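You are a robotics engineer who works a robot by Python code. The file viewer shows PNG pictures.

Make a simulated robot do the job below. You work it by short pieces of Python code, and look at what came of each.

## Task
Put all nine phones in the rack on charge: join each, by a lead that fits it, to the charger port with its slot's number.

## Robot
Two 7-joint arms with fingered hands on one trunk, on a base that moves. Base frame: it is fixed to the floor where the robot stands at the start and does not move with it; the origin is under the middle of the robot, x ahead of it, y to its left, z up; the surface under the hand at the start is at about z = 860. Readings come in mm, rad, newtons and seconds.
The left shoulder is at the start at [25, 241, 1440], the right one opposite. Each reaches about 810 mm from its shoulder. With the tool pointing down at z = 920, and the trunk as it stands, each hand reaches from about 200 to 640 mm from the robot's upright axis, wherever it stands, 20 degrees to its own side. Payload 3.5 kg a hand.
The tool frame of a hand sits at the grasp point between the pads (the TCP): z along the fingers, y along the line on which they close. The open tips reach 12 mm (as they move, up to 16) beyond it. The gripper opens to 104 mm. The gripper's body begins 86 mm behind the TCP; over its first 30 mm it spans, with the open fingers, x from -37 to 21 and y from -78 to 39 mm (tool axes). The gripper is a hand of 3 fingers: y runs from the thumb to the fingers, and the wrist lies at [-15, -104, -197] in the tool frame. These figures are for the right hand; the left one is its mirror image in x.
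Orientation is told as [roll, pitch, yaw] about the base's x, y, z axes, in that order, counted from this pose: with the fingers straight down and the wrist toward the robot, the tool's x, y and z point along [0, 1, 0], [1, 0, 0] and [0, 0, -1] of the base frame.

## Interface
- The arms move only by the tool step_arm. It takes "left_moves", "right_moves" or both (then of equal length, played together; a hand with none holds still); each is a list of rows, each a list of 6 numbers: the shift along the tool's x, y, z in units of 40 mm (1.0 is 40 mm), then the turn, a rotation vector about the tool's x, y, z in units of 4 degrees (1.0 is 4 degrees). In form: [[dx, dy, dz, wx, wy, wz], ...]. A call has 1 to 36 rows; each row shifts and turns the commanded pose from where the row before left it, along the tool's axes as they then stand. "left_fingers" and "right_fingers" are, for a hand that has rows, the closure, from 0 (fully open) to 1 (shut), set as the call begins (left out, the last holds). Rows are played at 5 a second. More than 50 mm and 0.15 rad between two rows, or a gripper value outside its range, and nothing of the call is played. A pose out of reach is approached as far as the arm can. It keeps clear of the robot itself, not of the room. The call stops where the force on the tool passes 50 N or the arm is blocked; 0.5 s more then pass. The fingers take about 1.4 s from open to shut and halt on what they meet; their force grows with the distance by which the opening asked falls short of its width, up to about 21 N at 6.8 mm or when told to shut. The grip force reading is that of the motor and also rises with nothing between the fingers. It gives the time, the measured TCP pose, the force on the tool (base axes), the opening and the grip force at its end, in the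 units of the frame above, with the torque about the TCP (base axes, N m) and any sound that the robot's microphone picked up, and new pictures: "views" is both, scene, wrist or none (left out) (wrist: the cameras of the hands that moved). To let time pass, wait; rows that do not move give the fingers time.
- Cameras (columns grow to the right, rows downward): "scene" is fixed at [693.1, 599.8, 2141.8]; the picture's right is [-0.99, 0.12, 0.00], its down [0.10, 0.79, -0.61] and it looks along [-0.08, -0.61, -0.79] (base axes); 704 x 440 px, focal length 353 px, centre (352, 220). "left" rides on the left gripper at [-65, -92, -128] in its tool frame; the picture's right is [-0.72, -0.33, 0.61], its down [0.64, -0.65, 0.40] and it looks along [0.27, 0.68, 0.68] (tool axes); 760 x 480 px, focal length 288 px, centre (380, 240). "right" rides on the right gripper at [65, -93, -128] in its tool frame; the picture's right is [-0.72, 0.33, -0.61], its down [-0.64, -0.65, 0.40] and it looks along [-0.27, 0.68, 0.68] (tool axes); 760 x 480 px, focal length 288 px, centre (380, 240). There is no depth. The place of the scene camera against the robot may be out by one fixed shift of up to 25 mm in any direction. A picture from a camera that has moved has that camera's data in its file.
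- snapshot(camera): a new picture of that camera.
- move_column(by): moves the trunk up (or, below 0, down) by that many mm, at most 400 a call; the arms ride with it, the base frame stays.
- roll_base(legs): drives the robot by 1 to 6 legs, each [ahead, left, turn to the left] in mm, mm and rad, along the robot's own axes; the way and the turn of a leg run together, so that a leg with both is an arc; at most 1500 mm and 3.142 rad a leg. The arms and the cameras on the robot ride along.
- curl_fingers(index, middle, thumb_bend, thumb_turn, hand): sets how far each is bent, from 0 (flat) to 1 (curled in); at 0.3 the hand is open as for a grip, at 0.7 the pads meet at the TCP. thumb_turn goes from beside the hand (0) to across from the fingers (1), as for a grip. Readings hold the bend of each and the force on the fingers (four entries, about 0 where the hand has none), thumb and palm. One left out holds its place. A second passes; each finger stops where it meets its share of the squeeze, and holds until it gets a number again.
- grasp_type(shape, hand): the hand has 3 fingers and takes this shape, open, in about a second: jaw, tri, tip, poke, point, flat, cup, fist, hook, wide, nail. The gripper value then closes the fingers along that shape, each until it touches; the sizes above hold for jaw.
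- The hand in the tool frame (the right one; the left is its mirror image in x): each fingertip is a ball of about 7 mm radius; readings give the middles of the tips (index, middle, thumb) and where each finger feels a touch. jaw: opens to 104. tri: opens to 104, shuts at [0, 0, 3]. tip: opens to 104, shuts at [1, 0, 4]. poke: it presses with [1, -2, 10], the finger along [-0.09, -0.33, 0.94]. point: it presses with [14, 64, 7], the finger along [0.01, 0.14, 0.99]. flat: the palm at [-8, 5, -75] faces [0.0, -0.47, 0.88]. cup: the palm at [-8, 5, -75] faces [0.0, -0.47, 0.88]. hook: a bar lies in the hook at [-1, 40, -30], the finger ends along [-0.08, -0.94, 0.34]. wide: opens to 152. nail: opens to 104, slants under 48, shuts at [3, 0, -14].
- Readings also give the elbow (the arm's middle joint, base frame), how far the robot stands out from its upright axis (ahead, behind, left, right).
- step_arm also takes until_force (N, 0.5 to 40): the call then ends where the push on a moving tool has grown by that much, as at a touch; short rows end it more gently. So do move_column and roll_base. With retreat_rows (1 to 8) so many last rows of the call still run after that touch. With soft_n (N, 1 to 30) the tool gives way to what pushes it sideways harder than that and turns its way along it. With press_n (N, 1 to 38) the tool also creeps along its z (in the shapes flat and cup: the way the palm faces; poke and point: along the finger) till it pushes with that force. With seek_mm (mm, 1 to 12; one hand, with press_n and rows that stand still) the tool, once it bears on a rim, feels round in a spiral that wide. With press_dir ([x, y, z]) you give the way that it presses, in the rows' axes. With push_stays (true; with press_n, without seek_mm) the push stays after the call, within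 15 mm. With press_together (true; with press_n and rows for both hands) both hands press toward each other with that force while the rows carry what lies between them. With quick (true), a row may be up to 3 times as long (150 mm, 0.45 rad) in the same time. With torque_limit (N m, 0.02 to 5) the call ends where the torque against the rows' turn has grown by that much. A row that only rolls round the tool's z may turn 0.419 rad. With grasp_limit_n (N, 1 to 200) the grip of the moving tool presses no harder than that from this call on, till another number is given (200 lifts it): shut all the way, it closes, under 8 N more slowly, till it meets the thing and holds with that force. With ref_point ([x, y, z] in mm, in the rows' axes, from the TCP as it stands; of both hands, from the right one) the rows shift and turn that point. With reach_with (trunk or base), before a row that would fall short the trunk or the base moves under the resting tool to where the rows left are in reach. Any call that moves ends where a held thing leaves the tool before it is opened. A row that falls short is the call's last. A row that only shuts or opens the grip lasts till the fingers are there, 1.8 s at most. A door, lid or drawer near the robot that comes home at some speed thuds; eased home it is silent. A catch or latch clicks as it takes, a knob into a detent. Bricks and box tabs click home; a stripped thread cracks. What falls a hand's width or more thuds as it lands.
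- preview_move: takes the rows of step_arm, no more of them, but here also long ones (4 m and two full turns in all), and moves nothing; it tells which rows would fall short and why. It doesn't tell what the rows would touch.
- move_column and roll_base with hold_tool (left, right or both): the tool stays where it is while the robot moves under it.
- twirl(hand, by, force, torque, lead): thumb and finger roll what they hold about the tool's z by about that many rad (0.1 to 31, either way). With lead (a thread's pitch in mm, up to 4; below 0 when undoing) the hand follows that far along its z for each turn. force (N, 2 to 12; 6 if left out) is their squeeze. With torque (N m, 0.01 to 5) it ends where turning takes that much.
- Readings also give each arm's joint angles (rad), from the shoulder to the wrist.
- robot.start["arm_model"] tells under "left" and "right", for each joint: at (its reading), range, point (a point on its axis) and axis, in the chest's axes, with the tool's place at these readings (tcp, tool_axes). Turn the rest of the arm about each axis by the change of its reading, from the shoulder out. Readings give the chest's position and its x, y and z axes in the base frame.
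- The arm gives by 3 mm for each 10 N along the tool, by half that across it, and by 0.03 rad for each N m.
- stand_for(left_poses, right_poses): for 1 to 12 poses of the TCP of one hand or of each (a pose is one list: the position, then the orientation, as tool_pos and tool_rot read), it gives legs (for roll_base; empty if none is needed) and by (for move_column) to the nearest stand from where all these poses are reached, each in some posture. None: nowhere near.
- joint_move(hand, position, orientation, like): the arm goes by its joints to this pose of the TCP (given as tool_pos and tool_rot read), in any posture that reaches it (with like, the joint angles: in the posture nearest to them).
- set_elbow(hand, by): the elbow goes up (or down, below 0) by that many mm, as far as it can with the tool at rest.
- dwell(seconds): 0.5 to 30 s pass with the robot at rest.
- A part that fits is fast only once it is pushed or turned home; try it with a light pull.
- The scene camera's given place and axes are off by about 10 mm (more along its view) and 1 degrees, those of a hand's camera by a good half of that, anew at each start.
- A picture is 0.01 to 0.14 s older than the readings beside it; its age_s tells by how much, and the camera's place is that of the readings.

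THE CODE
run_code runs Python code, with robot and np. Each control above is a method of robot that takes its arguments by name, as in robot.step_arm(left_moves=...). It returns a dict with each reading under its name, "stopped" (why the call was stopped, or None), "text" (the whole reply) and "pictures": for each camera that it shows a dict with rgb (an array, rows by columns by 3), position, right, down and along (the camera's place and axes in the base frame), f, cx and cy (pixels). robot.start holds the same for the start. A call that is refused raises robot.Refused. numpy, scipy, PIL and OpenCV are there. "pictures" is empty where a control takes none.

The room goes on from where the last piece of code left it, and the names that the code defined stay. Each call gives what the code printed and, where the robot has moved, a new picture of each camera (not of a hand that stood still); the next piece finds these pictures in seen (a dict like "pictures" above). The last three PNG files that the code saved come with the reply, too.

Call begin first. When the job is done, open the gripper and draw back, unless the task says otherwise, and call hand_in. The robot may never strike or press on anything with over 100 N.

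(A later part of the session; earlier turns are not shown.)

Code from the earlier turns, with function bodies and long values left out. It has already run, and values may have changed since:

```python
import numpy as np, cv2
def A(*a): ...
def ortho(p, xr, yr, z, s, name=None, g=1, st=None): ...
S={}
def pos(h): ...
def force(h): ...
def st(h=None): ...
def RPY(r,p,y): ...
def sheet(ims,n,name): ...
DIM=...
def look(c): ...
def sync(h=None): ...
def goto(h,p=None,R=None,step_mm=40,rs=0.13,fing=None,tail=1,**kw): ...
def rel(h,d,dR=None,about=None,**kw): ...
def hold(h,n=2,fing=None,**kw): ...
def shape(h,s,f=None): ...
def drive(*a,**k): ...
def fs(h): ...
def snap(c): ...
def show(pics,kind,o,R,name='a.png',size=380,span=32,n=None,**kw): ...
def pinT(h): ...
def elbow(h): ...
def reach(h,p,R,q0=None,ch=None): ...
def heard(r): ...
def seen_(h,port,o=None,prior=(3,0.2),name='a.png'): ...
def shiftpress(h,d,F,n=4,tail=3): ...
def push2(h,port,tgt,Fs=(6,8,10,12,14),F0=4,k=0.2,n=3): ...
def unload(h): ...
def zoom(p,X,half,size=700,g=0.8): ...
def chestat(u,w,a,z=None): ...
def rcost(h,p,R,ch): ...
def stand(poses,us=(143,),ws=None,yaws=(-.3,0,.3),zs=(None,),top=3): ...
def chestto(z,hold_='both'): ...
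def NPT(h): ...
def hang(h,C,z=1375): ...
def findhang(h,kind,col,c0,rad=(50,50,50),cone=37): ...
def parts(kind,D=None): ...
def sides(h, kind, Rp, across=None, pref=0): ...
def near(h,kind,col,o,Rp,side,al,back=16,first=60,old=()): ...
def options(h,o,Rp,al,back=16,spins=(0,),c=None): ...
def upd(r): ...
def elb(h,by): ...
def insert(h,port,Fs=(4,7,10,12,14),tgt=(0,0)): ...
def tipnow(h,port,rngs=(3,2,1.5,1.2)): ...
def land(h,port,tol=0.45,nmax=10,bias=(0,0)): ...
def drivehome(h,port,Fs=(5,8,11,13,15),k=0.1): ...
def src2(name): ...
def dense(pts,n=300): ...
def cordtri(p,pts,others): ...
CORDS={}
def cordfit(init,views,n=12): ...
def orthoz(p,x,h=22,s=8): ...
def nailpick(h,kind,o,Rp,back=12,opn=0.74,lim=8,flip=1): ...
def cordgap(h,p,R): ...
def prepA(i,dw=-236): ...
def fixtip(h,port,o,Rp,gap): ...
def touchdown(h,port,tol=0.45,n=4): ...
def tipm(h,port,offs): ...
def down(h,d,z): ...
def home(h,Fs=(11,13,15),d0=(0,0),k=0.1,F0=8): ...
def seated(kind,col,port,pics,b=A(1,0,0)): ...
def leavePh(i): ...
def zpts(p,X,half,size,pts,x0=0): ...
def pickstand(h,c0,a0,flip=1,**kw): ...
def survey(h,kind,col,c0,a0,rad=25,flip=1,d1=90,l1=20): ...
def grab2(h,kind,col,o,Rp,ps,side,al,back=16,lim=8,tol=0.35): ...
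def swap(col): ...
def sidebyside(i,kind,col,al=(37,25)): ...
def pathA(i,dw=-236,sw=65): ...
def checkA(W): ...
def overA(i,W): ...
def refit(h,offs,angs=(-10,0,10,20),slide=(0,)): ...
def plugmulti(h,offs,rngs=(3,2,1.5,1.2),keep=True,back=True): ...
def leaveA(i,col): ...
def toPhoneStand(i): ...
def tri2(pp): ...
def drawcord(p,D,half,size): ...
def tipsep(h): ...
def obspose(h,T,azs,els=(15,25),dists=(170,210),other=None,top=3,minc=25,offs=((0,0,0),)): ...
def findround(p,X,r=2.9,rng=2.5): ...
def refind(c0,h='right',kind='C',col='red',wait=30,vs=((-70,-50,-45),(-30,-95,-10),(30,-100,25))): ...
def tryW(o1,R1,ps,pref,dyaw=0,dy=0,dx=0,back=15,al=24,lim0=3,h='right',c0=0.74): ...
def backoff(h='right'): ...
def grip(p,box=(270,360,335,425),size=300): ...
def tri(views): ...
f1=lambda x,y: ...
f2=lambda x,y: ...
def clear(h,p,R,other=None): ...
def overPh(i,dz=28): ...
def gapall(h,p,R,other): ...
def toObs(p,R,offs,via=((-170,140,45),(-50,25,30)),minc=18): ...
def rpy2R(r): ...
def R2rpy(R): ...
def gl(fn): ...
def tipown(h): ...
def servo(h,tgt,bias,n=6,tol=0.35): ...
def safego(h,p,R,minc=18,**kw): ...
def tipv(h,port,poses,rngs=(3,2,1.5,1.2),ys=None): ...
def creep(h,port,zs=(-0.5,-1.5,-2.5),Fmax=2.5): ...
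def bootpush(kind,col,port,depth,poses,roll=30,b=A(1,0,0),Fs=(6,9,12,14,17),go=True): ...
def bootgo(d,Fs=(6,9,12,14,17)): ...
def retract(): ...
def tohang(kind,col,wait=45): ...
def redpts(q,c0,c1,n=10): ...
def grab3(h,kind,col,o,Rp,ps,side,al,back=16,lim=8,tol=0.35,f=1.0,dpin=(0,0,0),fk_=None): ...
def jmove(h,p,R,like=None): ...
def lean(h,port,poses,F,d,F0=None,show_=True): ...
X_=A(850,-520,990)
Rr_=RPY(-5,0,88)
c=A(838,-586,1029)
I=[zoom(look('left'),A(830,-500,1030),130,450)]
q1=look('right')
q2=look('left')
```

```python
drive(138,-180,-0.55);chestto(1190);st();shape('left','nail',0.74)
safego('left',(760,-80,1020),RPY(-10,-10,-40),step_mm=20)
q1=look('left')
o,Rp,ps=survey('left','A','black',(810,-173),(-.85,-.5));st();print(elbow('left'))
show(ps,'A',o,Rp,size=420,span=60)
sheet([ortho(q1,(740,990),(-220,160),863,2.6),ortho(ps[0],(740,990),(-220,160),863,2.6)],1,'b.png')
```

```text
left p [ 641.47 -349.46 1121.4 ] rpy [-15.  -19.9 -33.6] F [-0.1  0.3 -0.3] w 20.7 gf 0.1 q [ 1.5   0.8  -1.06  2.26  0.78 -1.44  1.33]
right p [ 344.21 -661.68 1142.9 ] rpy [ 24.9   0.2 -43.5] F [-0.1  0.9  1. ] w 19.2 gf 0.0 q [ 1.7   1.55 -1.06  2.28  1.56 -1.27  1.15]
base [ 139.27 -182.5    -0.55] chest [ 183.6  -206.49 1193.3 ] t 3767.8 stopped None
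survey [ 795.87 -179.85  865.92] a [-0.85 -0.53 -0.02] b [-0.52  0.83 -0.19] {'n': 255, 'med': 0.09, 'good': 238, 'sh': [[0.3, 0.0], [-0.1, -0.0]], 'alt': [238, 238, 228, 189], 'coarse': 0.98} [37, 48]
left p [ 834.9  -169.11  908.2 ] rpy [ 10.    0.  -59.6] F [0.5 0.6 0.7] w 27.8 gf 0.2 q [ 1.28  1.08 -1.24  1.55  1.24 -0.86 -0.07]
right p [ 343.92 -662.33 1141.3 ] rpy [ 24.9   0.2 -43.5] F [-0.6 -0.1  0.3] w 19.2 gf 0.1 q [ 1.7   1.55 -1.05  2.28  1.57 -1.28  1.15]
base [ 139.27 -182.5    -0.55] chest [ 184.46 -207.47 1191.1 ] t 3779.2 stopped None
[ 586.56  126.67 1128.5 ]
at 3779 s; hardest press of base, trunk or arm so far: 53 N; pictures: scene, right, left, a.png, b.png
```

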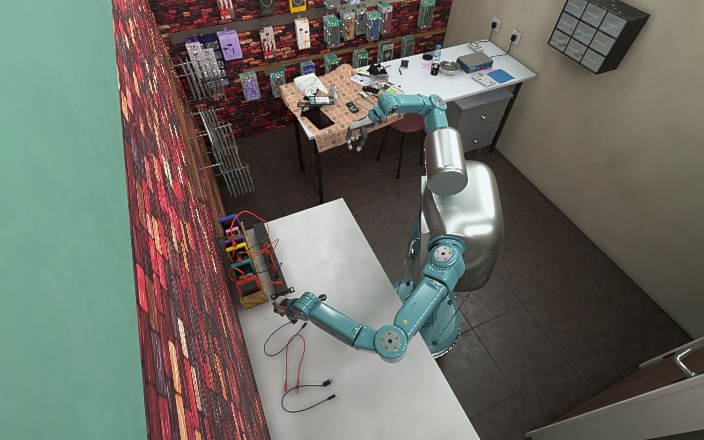

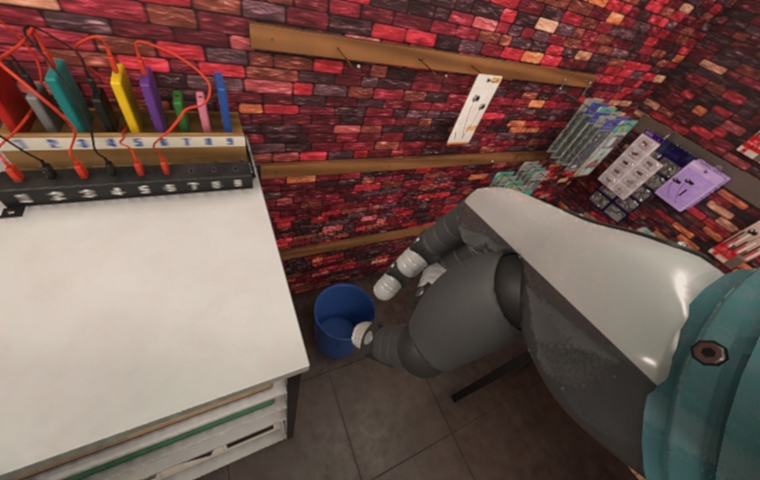

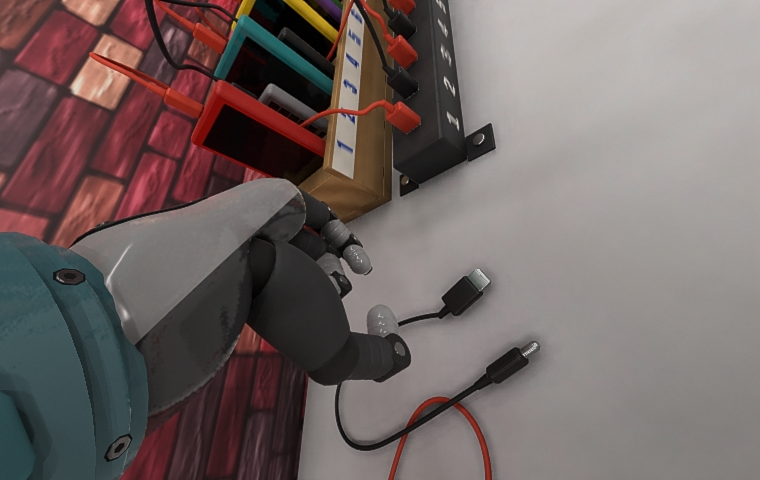

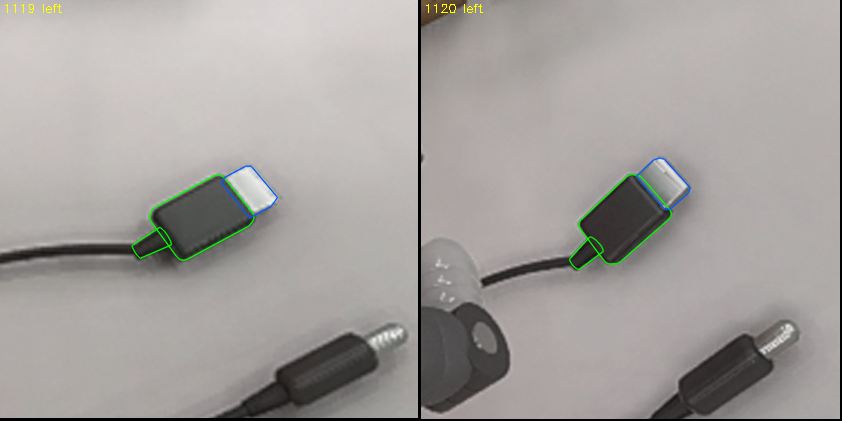

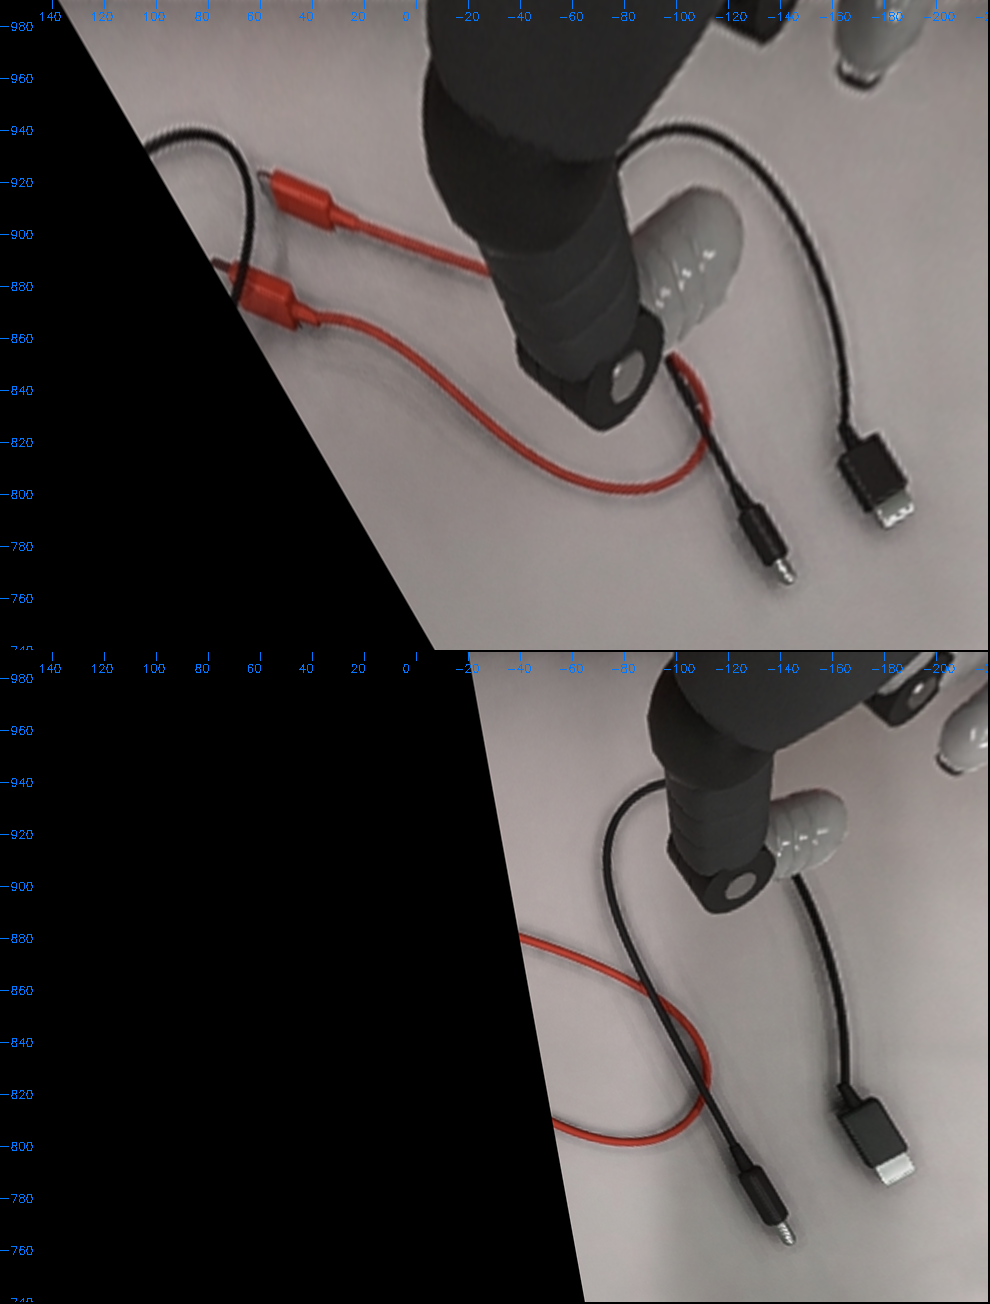

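```python
ok,pp=nailpick('left','A',o,Rp,back=11.5,opn=0.78);print(ok)
if ok:hold('left',2,1.0,grasp_limit_n=10);fs('left')
G=pos('left');sheet([zoom(q,G,50,400) for q in pp],3,'a.png')
```

```text
nail corr [ -1.12  -0.37 -20.7 ]
tips z 870.3
tips z 868.4
left w 12.8 gf 5.5 ff [7.9, 0.0, 0.0, 0.1, 5.1, 0.1] tips [[-3.3, 12.3, -14.0], [8.9, -3.5, -56.0], [-3.2, -15.5, -15.1]] touch ['left_touch: [[-3.1, 9.4, -9.6], -, [-1.5, -9.1, -14.4]]'] F [-0.5  0.1  2.6]
left w 11.2 gf 7.7 ff [7.9, 0.0, 0.1, 0.0, 7.9, 0.0] tips [[-3.3, 12.3, -14.0], [9.4, -3.3, -58.1], [-3.2, -15.5, -15.1]] touch ['left_touch: [[-0.9, 6.6, -10.7], -, [-2.0, -8.7, -12.9]]'] F [-0.3 -0.  -0.6]
True
left w 11.1 gf 9.9 ff [9.3, 0.0, 0.0, 0.0, 9.3, 0.0] tips [[-4.5, 11.8, -14.2], [9.4, -3.3, -58.1], [-3.2, -15.5, -15.1]] touch ['left_touch: [[-2.1, 7.8, -11.1], -, [-2.2, -9.0, -12.8]]'] F [-0.6 -0.1 -0.3]
at 3793 s; hardest press of base, trunk or arm so far: 53 N; pictures: scene, left, a.png
```

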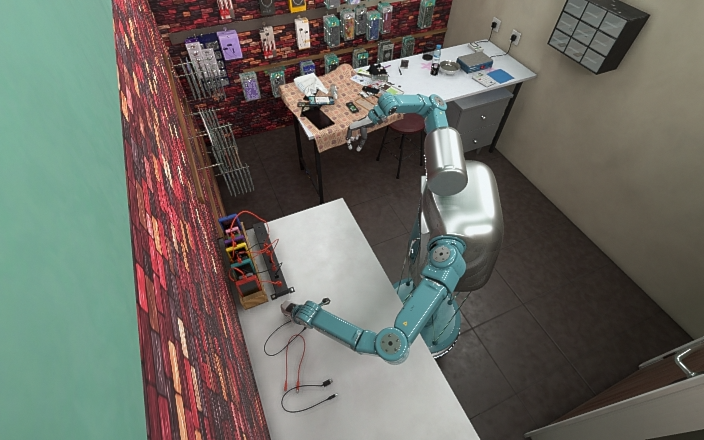

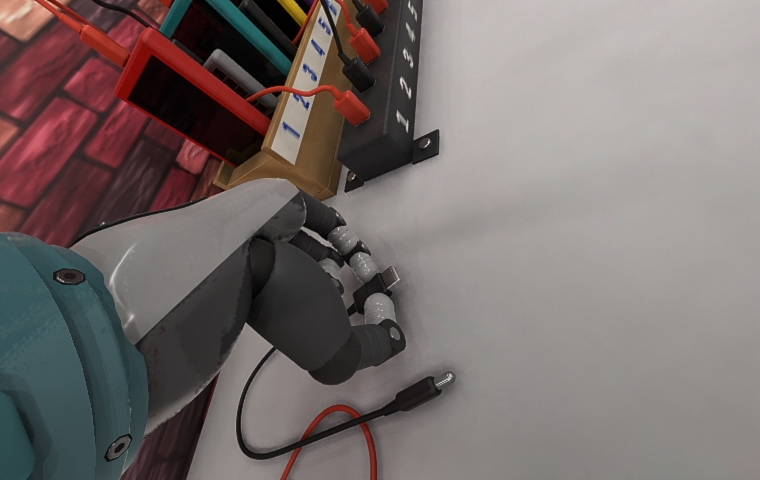

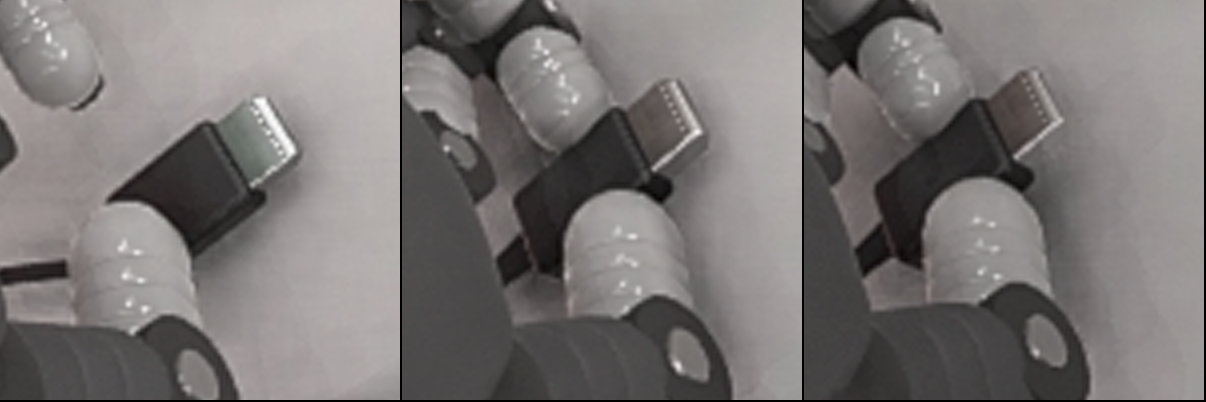

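```python
rel('left',(0,0,40),step_mm=8,tail=0)
goto('left',(740,-150,1020),RPY(-15,0,-50),step_mm=10,rs=0.06,tail=0)
goto('left',(640,-170,1130),RPY(-45,0,-35),step_mm=12,rs=0.06,tail=2);fs('left');st()
```

```text
left w 10.5 gf 10.0 ff [9.5, 0.1, 0.0, 0.1, 9.5, 0.0] tips [[-2.7, 10.7, -13.4], [9.4, -3.3, -58.1], [-3.2, -15.5, -15.1]] touch ['left_touch: [[-0.6, 6.2, -11.0], -, [-3.2, -10.0, -14.0]]'] F [-1.2  0.1  0.1]
left p [ 638.9  -169.63 1128.6 ] rpy [-45.1   0.2 -35. ] F [-1.2  0.1  0.1] w 10.5 gf 10.0 q [ 1.3   1.64 -0.92  2.17  2.03 -0.83  0.67]
right p [ 344.01 -662.36 1141.2 ] rpy [ 24.9   0.3 -43.5] F [-0.5  0.9 -0.4] w 19.2 gf 0.1 q [ 1.7   1.55 -1.05  2.28  1.57 -1.28  1.15]
base [ 139.27 -182.5    -0.55] chest [ 184.59 -207.4  1191.1 ] t 3800.9 stopped None
at 3801 s; hardest press of base, trunk or arm so far: 53 N; pictures: scene, left
```

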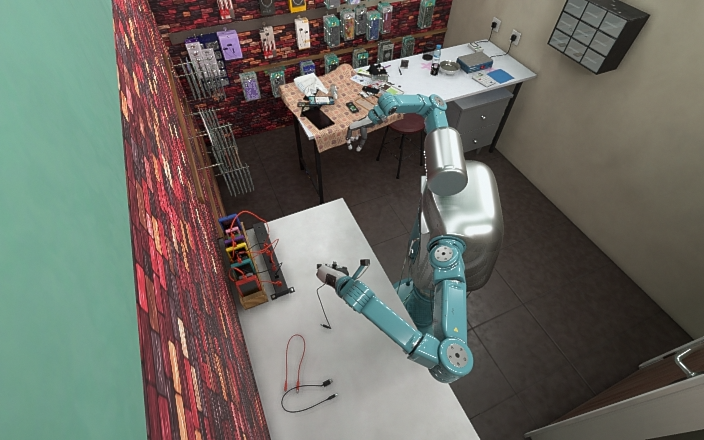

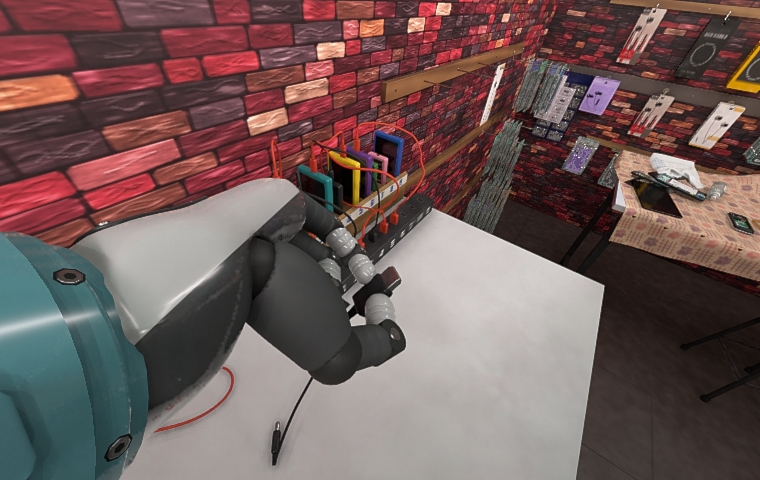

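```python
import time
sync();st();fs('left')
chestto(1330);st()
print(pos('left'),pos('right'))
s=snap('scene');from PIL import Image
Image.fromarray(s['rgb']).resize((1408,880),Image.LANCZOS).save('a.png')
```

```text
left p [ 638.9  -169.63 1128.6 ] rpy [-45.1   0.2 -35. ] F [-1.2  0.1  0.1] w 10.5 gf 10.0 q [ 1.3   1.64 -0.92  2.17  2.03 -0.83  0.67]
right p [ 344.01 -662.36 1141.2 ] rpy [ 24.9   0.3 -43.5] F [-0.5  0.9 -0.4] w 19.2 gf 0.1 q [ 1.7   1.55 -1.05  2.28  1.57 -1.28  1.15]
base [ 139.27 -182.5    -0.55] chest [ 184.59 -207.4  1191.1 ] t 3800.9 stopped None
left w 10.5 gf 10.0 ff [9.5, 0.1, 0.0, 0.1, 9.5, 0.0] tips [[-2.7, 10.7, -13.4], [9.4, -3.3, -58.1], [-3.2, -15.5, -15.1]] touch ['left_touch: [[-0.6, 6.2, -11.0], -, [-3.2, -10.0, -14.0]]'] F [-1.2  0.1  0.1]
left p [ 638.87 -170.77 1128.7 ] rpy [-45.1   0.2 -35.1] F [-0.3  0.5  0.8] w 10.5 gf 10.5 q [ 1.09  1.52 -1.26  2.06  1.95 -0.49  0.41]
right p [ 345.08 -661.21 1140.4 ] rpy [ 25.    0.2 -43.6] F [-0.7 -0.3 -0.5] w 19.2 gf 0.0 q [ 1.39  1.55 -1.39  2.28  1.15 -0.87  1.24]
base [ 139.27 -182.5    -0.55] chest [ 156.96 -191.46 1327.1 ] t 3803.8 stopped None
[ 638.87 -170.77 1128.7 ] [ 345.08 -661.21 1140.4 ]
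at 3804 s; hardest press of base, trunk or arm so far: 53 N; pictures: scene, a.png
```

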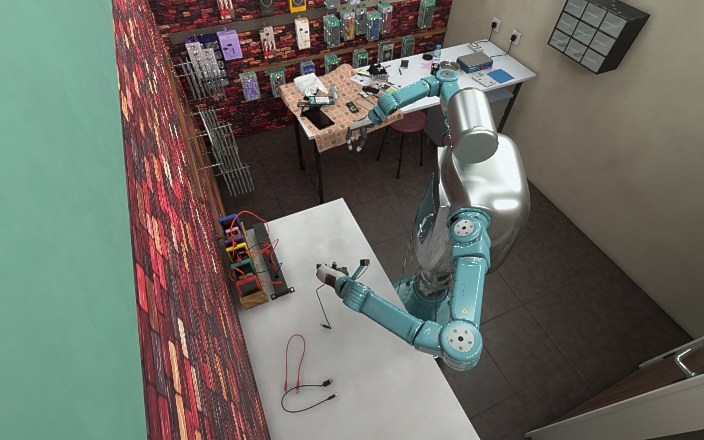

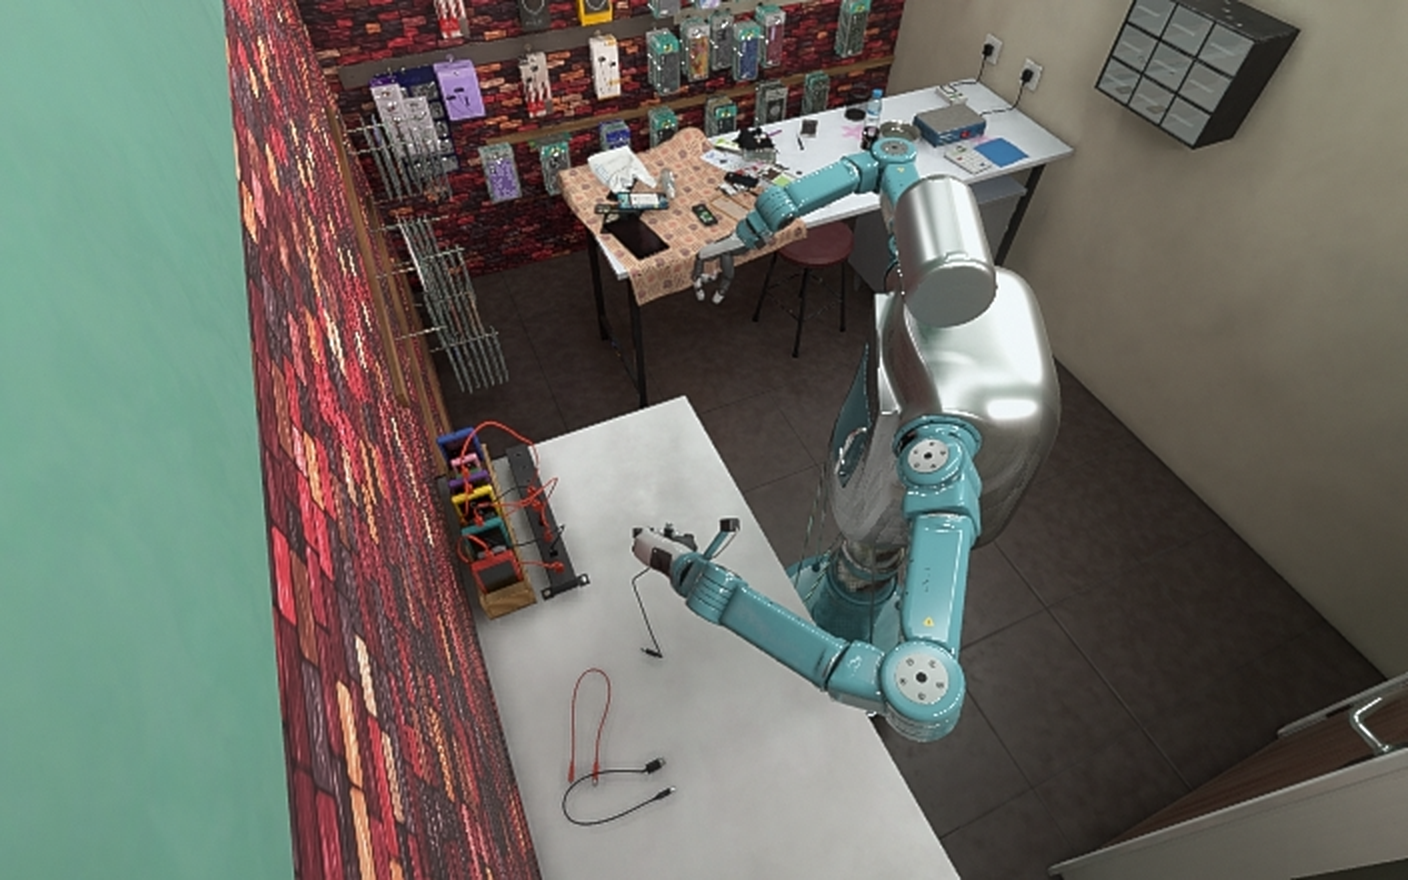

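```python
drive(70,-400,0);st();fs('left')
goto('right',(600,-680,1020),RPY(25,0,0),step_mm=25)
goto('left',(560,-330,1150),RPY(-55,0,-5),step_mm=12,rs=0.06,tail=0)
goto('left',(590,-500,1200),RPY(-70,0,0),step_mm=12,rs=0.06,tail=0)
goto('left',(590,-500,1355),RPY(-90,0,0),step_mm=12,rs=0.06);fs('left')
shape('right','tip',0.72)
upd(robot.dwell(seconds=30));upd(robot.dwell(seconds=15));fs('left');st()
```

```text
left p [ 496.3  -136.67 1129.3 ] rpy [-44.9   0.2  -4.4] F [-0.9  0.2  0.7] w 10.4 gf 10.3 q [ 1.09  1.52 -1.25  2.06  1.95 -0.49  0.42]
right p [ 492.16 -708.32 1140.5 ] rpy [ 24.9   0.3 -12.9] F [1.  0.1 0.3] w 19.2 gf 0.1 q [ 1.39  1.55 -1.39  2.28  1.15 -0.87  1.24]
base [  73.18 -400.51   -0.01] chest [  91.65 -397.61 1327.6 ] t 3807.1 stopped None
left w 10.4 gf 10.3 ff [9.4, 0.0, 0.1, 0.0, 9.4, 0.0] tips [[-2.7, 10.7, -13.4], [9.4, -3.3, -58.1], [-3.2, -15.5, -15.1]] touch ['left_touch: [[-1.3, 5.8, -11.8], -, [-3.4, -9.8, -13.4]]'] F [-0.9  0.2  0.7]
left w 10.4 gf 9.9 ff [9.2, 0.0, 0.1, 0.0, 9.2, 0.1] tips [[-2.7, 10.7, -13.4], [9.4, -3.3, -58.1], [-3.1, -14.9, -13.9]] touch ['left_touch: [[-0.9, 5.3, -10.6], -, [-1.5, -10.6, -14.5]]'] F [-0.5 -0.3 -0.5]
left w 10.2 gf 9.7 ff [9.6, 0.0, 0.0, 0.1, 10.2, 0.0] tips [[-2.7, 10.7, -13.4], [9.4, -3.3, -58.1], [-3.7, -14.8, -14.6]] touch ['left_touch: [[-1.6, 7.2, -13.6], -, [-2.9, -8.3, -13.7]]'] F [-0.5 -0.5  0.1]
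left p [ 588.89 -498.48 1354.8 ] rpy [-90.2   0.2  -0.1] F [-0.5 -0.5  0.1] w 10.2 gf 9.7 q [ 1.1   0.32 -0.87  1.84  0.65 -0.64  1.99]
right p [ 600.18 -680.57 1022.5 ] rpy [25.  -0.3 -0.1] F [-0.1 -0.2  0.2] w 29.2 gf 0.1 q [ 1.26  1.12 -1.53  1.68  1.29 -0.54  0.78]
base [  73.18 -400.51   -0.01] chest [  90.49 -398.72 1327.1 ] t 3868.2 stopped None
at 3868 s; hardest press of base, trunk or arm so far: 53 N; pictures: scene, right, left
```

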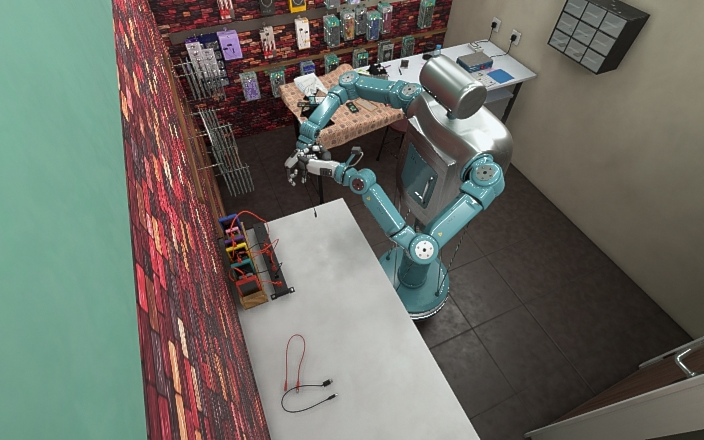

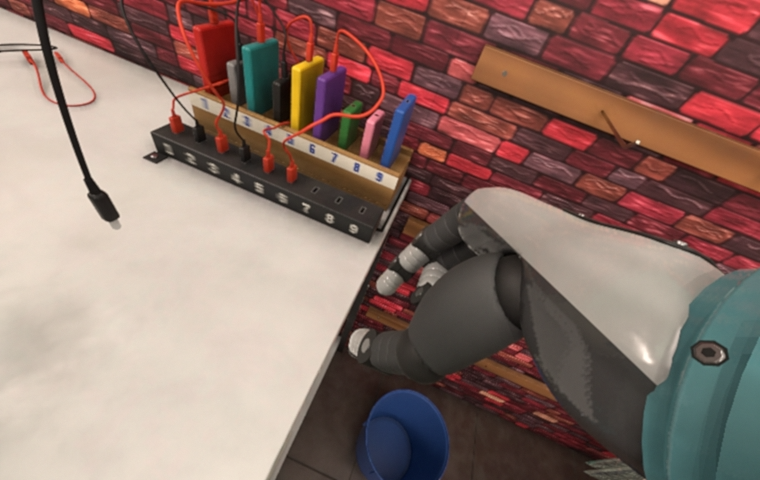

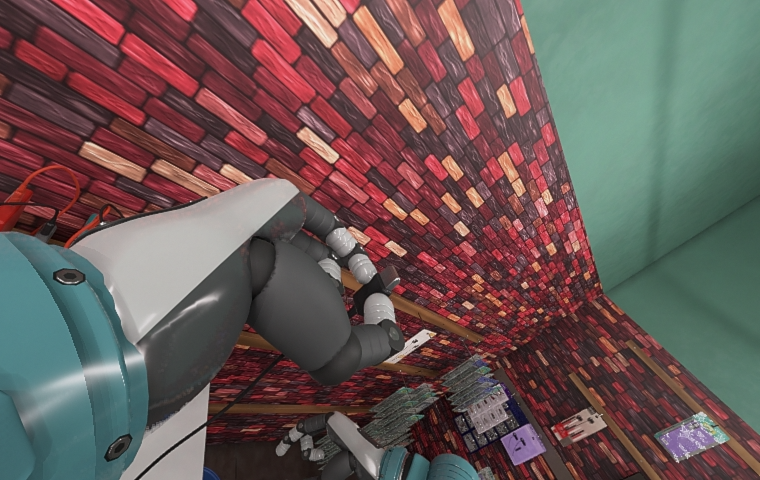

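```python
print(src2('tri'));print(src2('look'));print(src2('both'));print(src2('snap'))
pr=look('right');sc=snap('scene')
print(tri([(pr,(110,216)),(sc,(315,215))]))
print(DIM)
```

```text
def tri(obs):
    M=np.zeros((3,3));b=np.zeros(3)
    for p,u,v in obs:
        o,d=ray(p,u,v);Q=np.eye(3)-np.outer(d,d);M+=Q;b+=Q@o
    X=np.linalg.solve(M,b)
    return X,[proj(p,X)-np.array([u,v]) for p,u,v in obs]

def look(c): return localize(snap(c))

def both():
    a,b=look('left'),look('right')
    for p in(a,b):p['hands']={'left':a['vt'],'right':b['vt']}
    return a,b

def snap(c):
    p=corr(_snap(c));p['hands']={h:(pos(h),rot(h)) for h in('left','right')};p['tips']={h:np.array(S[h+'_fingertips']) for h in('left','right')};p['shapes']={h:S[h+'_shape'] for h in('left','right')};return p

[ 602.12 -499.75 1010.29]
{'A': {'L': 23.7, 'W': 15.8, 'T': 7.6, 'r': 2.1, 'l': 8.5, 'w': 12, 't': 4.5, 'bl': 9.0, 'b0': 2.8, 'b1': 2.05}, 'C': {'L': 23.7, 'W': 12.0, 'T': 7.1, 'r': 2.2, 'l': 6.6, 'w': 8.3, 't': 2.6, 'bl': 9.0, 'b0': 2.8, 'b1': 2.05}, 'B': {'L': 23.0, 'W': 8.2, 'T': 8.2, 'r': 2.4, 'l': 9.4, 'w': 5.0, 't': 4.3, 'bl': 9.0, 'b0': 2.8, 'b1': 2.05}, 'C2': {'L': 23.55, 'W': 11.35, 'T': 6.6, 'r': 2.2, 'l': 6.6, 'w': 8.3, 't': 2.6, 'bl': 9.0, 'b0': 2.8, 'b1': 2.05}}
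at 3868 s; hardest press of base, trunk or arm so far: 53 N; pictures: none, as the robot has not moved
```

```python
out=refind(A(602,-500,1012),kind='B',col='black',wait=10,vs=((30,-100,25),(-30,-95,-10),(-70,-60,-45)))
o,Rp,ps=out
print(o,Rp.round(2))
options('right',o,Rp,23,back=15.5)
```

```text
hanging [ 594.07 -488.24 1000.19] a [ 0.  0. -1.] yaw -98 {'n': 273, 'med': 0.09, 'good': 273, 'sh': [[0.0, -0.0], [-0.3, 0.2], [0.2, -0.2]], 'alt': [273, 272], 'coarse': 0.87}
[ 594.07 -488.24 1000.19] [[ 0.   -0.14 -0.99]
 [ 0.   -0.99  0.14]
 [-1.   -0.   -0.  ]]
spin 0 k 2 s 1 across W rpy [23. -0. 82.] cord dir [ 0.39  0.   -0.92] e 0.0 mg 0.46 el [ 397. -659. 1235.] wr [ 668. -605. 1192.]
spin 0 k 2 s -1 across W rpy [ 23.   0. -98.] cord dir [ 0.39 -0.   -0.92] e 5.5 mg 0.03 el [ 399. -619. 1241.] wr [ 523. -373. 1191.]
spin 0 k 1 s -1 across T rpy [23. -0. -8.] cord dir [ 0.39  0.   -0.92] e 0.0 mg 0.68 el [ 339. -805. 1219.] wr [ 477. -563. 1191.]
at 3884 s; hardest press of base, trunk or arm so far: 53 N; pictures: scene, right, a.png
```

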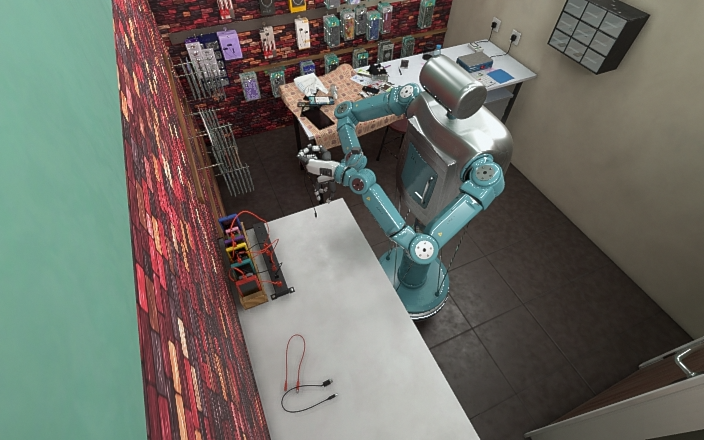

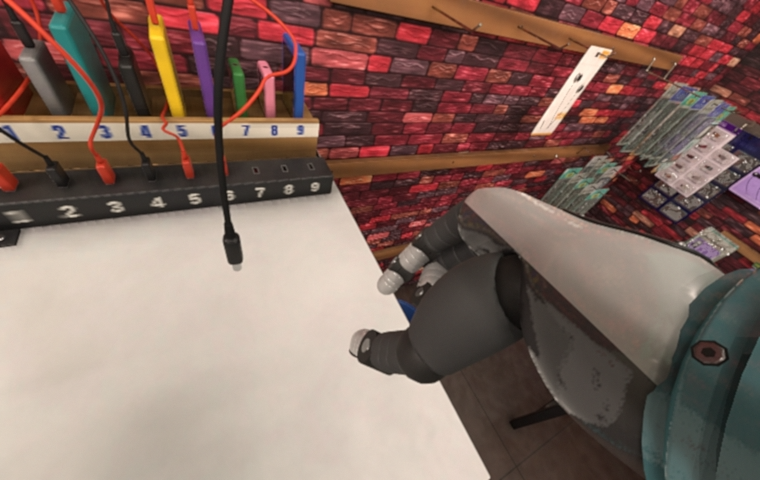

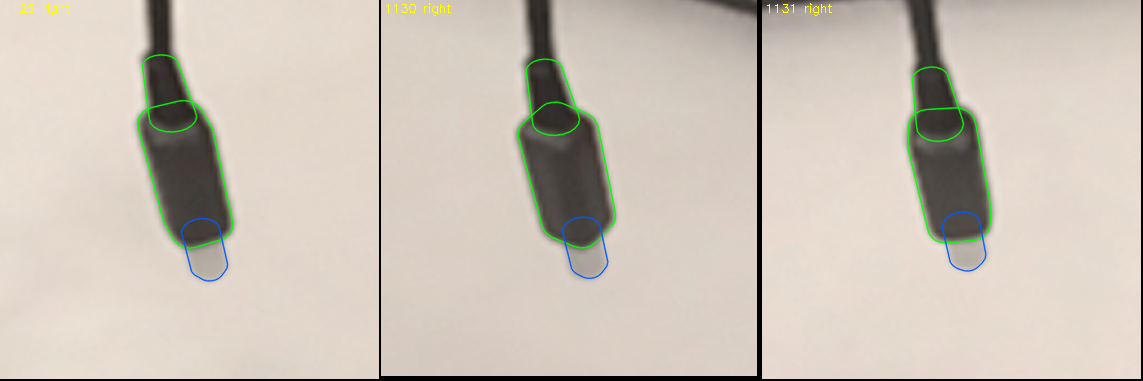

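```python
hold('right',3,0.74);sync('right')
ok=grab3('right','B','black',o,Rp,ps,-Rp[:,1],23,back=15.5,lim=7.5,dpin=(2,1,0))
print(ok,tipsep('right'))
```

```text
views {'n': 403, 'med': 0.1, 'good': 401, 'sh': [[-0.5, -0.4], [-0.6, -0.0], [0.2, -0.5], [0.4, 0.5], [0.9, 0.6]]}
off [ 9.15 -0.38  3.49] moved [-0.  -0.6 -0.3] {'n': 70, 'med': 0.05, 'good': 70}
off [-0.41 -0.08  1.07] moved [ 0.2 -0.7 -0.2] {'n': 47, 'med': 0.06, 'good': 47}
right w 0.0 gf 3.0 ff [0.1, 0.1, 0.0, 0.0, 0.0, 0.0] tips [[2.3, 3.9, 3.7], [-9.0, -2.5, -53.1], [0.1, -7.4, 3.7]] touch [] F [0.  0.1 0.4]
False 11.512167476196652
at 3896 s; hardest press of base, trunk or arm so far: 53 N; pictures: scene, right, a.png
```

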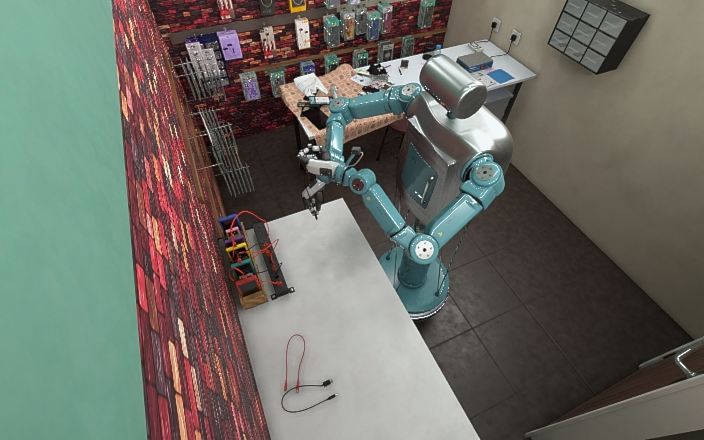

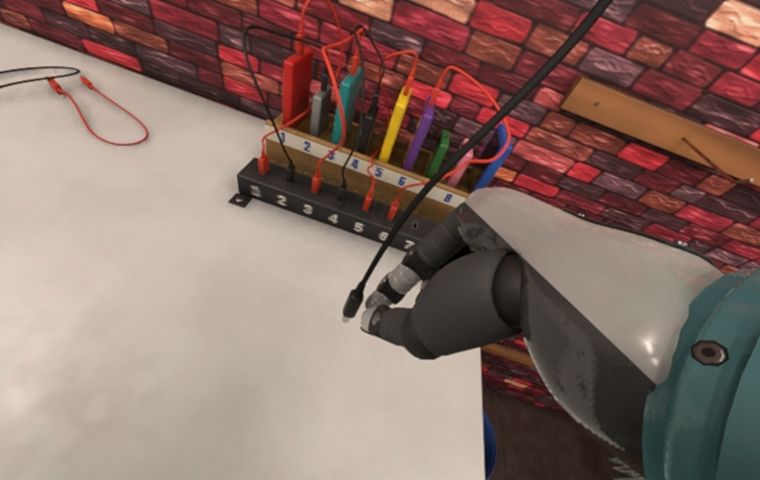

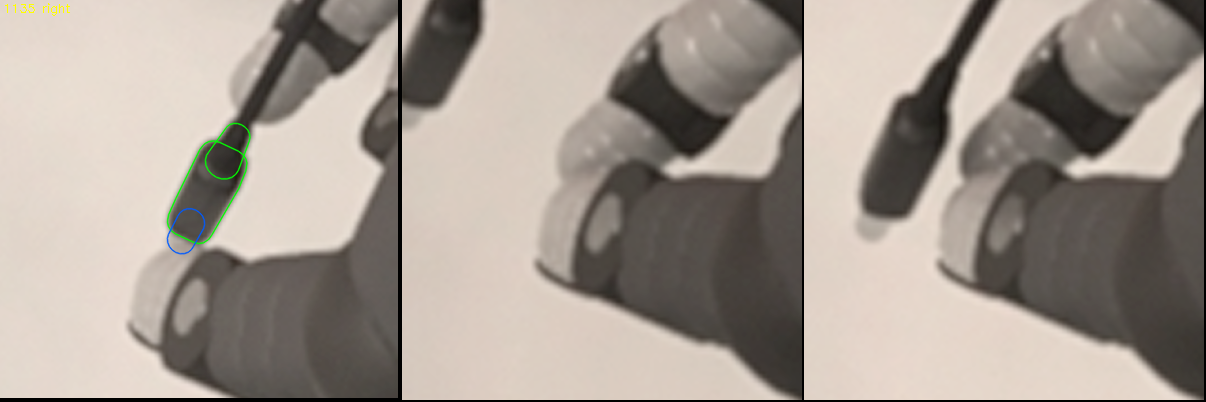

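```python
backoff('right')
print(pinT('right'),pinT('left'));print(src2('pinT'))
import dis,io
def dz(f):
    out=[];cur=None
    for ins in dis.get_instructions(f):
        if ins.starts_line: out.append('\n')
        if ins.opname in('PRECALL','RESUME','PUSH_NULL','CACHE','COPY_FREE_VARS','MAKE_CELL'):continue
        if ins.opname.startswith('LOAD'):out.append(str(ins.argrepr).replace('NULL + ','').replace('NULL|self + ','.'))
        elif ins.opname.startswith('STORE'):out.append('->'+str(ins.argrepr))
        elif ins.opname=='BINARY_OP' or ins.opname=='COMPARE_OP':out.append(ins.argrepr)
        elif ins.opname=='CALL':out.append('call%d'%ins.arg)
        elif ins.opname=='BINARY_SUBSCR':out.append('[]')
        elif ins.opname=='KW_NAMES':out.append('kw'+str(f.__code__.co_consts[ins.arg]))
        else:out.append(ins.opname.lower())
    print(' '.join(out))
dz(grab3);dz(tryW)
```

```text
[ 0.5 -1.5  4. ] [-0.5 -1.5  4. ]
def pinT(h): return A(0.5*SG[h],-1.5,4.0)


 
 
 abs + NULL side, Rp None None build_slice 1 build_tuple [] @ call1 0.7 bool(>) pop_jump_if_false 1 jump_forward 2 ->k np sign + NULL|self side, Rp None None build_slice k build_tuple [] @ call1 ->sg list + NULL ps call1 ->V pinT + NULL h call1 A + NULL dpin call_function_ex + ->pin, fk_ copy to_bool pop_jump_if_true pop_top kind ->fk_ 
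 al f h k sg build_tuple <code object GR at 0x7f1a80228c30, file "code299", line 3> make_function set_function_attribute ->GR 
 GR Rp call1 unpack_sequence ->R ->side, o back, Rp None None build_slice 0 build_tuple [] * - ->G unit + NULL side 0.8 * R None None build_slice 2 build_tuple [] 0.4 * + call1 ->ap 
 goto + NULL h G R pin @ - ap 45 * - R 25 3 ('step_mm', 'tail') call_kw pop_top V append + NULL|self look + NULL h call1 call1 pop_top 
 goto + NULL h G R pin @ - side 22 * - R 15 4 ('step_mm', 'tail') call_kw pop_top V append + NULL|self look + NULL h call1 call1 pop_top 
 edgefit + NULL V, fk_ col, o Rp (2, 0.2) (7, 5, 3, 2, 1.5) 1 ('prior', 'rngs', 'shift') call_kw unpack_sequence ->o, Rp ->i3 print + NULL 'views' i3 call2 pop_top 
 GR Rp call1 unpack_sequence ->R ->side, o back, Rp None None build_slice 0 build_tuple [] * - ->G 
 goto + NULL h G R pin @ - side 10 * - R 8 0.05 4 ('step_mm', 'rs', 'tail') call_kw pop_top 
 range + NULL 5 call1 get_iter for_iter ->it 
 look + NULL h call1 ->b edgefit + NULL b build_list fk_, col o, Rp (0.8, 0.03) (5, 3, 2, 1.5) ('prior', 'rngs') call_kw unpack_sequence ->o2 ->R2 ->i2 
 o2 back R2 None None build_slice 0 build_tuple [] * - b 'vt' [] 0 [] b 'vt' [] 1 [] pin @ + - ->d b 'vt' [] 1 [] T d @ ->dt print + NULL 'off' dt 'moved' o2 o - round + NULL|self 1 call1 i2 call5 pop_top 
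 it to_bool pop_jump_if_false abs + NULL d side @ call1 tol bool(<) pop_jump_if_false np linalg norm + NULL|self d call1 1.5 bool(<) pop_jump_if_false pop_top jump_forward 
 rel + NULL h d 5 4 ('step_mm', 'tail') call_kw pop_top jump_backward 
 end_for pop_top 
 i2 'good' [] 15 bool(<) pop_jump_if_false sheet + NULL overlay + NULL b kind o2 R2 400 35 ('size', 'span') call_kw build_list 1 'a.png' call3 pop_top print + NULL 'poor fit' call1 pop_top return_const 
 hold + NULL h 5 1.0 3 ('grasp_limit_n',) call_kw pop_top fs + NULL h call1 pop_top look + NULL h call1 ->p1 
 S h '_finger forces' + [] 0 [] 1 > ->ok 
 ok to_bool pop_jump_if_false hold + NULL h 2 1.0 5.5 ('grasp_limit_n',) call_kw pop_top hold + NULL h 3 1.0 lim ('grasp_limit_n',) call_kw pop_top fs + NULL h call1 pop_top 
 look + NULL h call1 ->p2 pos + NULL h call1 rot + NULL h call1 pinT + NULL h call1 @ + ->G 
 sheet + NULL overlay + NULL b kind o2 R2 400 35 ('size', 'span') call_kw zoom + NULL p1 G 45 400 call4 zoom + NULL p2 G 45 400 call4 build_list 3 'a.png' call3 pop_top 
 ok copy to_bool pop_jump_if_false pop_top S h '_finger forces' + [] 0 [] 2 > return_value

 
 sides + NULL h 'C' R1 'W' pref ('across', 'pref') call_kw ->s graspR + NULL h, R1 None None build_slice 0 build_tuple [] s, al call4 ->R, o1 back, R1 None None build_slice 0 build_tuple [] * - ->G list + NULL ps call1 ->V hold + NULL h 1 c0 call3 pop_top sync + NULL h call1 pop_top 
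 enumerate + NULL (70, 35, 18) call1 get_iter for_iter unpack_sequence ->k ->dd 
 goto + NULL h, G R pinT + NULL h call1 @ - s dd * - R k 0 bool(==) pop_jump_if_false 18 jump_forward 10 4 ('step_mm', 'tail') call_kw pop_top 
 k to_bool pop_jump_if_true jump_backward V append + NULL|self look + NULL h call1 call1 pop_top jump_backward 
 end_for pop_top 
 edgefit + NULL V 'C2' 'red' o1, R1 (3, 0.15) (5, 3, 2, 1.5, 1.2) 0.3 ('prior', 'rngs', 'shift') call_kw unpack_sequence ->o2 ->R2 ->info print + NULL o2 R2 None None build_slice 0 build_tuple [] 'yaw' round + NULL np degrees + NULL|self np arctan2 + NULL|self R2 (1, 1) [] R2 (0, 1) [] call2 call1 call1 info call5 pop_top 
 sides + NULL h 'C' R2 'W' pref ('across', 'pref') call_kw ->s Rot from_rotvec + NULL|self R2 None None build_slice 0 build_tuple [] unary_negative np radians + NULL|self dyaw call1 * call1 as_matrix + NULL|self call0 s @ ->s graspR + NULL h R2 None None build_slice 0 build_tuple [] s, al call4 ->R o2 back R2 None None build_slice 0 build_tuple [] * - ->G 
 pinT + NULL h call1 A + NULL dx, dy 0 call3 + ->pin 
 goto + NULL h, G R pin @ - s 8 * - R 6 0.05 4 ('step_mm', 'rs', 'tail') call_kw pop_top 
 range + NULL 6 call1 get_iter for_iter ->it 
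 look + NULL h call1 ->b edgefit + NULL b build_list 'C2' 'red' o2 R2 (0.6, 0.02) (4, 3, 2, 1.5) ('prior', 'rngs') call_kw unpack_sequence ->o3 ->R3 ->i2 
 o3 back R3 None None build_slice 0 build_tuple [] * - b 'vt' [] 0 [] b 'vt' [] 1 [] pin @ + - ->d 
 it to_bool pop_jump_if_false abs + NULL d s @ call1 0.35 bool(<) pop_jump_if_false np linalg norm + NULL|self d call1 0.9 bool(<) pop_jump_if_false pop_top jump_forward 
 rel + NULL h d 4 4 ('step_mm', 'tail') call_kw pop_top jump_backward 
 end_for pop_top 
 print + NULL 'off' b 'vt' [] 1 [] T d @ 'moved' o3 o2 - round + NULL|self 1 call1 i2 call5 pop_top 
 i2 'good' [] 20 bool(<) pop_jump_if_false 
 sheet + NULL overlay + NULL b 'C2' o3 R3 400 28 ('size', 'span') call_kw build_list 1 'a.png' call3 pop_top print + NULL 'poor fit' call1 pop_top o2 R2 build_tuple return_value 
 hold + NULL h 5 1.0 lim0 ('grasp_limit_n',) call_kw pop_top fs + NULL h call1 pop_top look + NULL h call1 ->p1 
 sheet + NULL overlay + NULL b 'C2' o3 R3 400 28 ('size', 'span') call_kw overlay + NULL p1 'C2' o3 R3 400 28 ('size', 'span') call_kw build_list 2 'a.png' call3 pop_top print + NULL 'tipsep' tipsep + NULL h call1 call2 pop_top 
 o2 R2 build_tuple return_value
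at 3903 s; hardest press of base, trunk or arm so far: 53 N; pictures: scene, right
```

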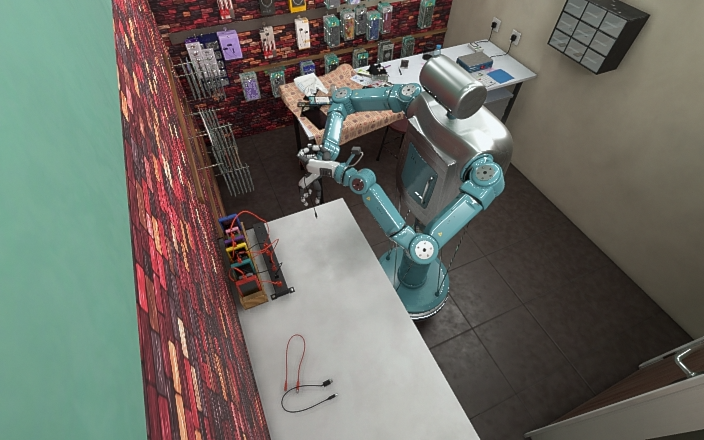

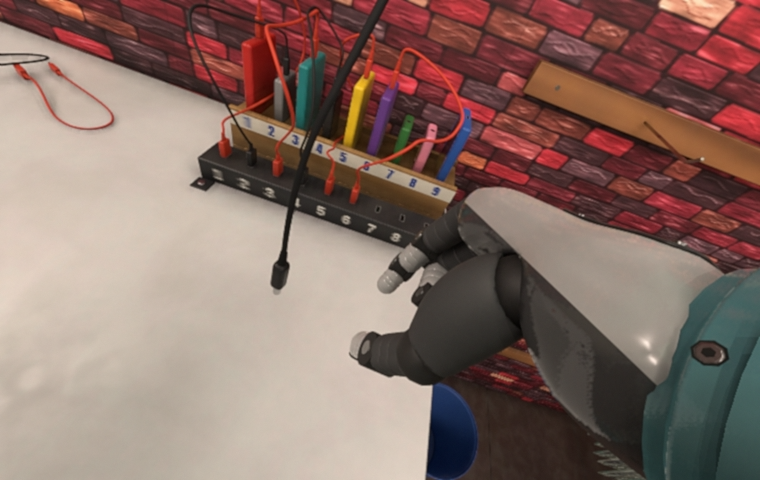

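```python
for c in (0.74,0.8,0.86,0.9,0.93):
    hold('right',4,c);T=np.array(S['right_fingertips']);print(c,S['right_opening'] if 'right_opening' in S else '',T[0],T[2],'mid',(T[0]+T[2])/2,'sep',round(tipsep('right'),1))
hold('right',3,0.74);sync('right')
o,Rp,ps=refind(o,kind='B',col='black',wait=30,vs=((30,-100,25),(-30,-95,-10),(-70,-60,-45)))
```

```text
0.74  [-0.8 20.3  5.2] [  0.2 -22.4   3.3] mid [-0.3  -1.05  4.25] sep 42.8
0.8  [ 0.  17.6  3.3] [  0.1 -17.6   3.5] mid [0.05 0.   3.4 ] sep 35.2
0.86  [ 0.5 15.1  3.8] [ -0.3 -14.8   3.2] mid [0.1  0.15 3.5 ] sep 29.9
0.9  [ 0.8 11.7  3.7] [  0.5 -13.5   2.5] mid [ 0.65 -0.9   3.1 ] sep 25.2
0.93  [ 1.  10.8  3.6] [ -0.3 -11.1   2.3] mid [ 0.35 -0.15  2.95] sep 22.0
hanging [ 593.36 -488.54 1001.34] a [-0.07  0.05 -1.  ] yaw -104 {'n': 295, 'med': 0.09, 'good': 289, 'sh': [[-0.1, 0.0], [-0.2, -0.1], [0.2, -0.1]], 'alt': [289, 287], 'coarse': 0.9}
at 3947 s; hardest press of base, trunk or arm so far: 53 N; pictures: scene, right, a.png
```

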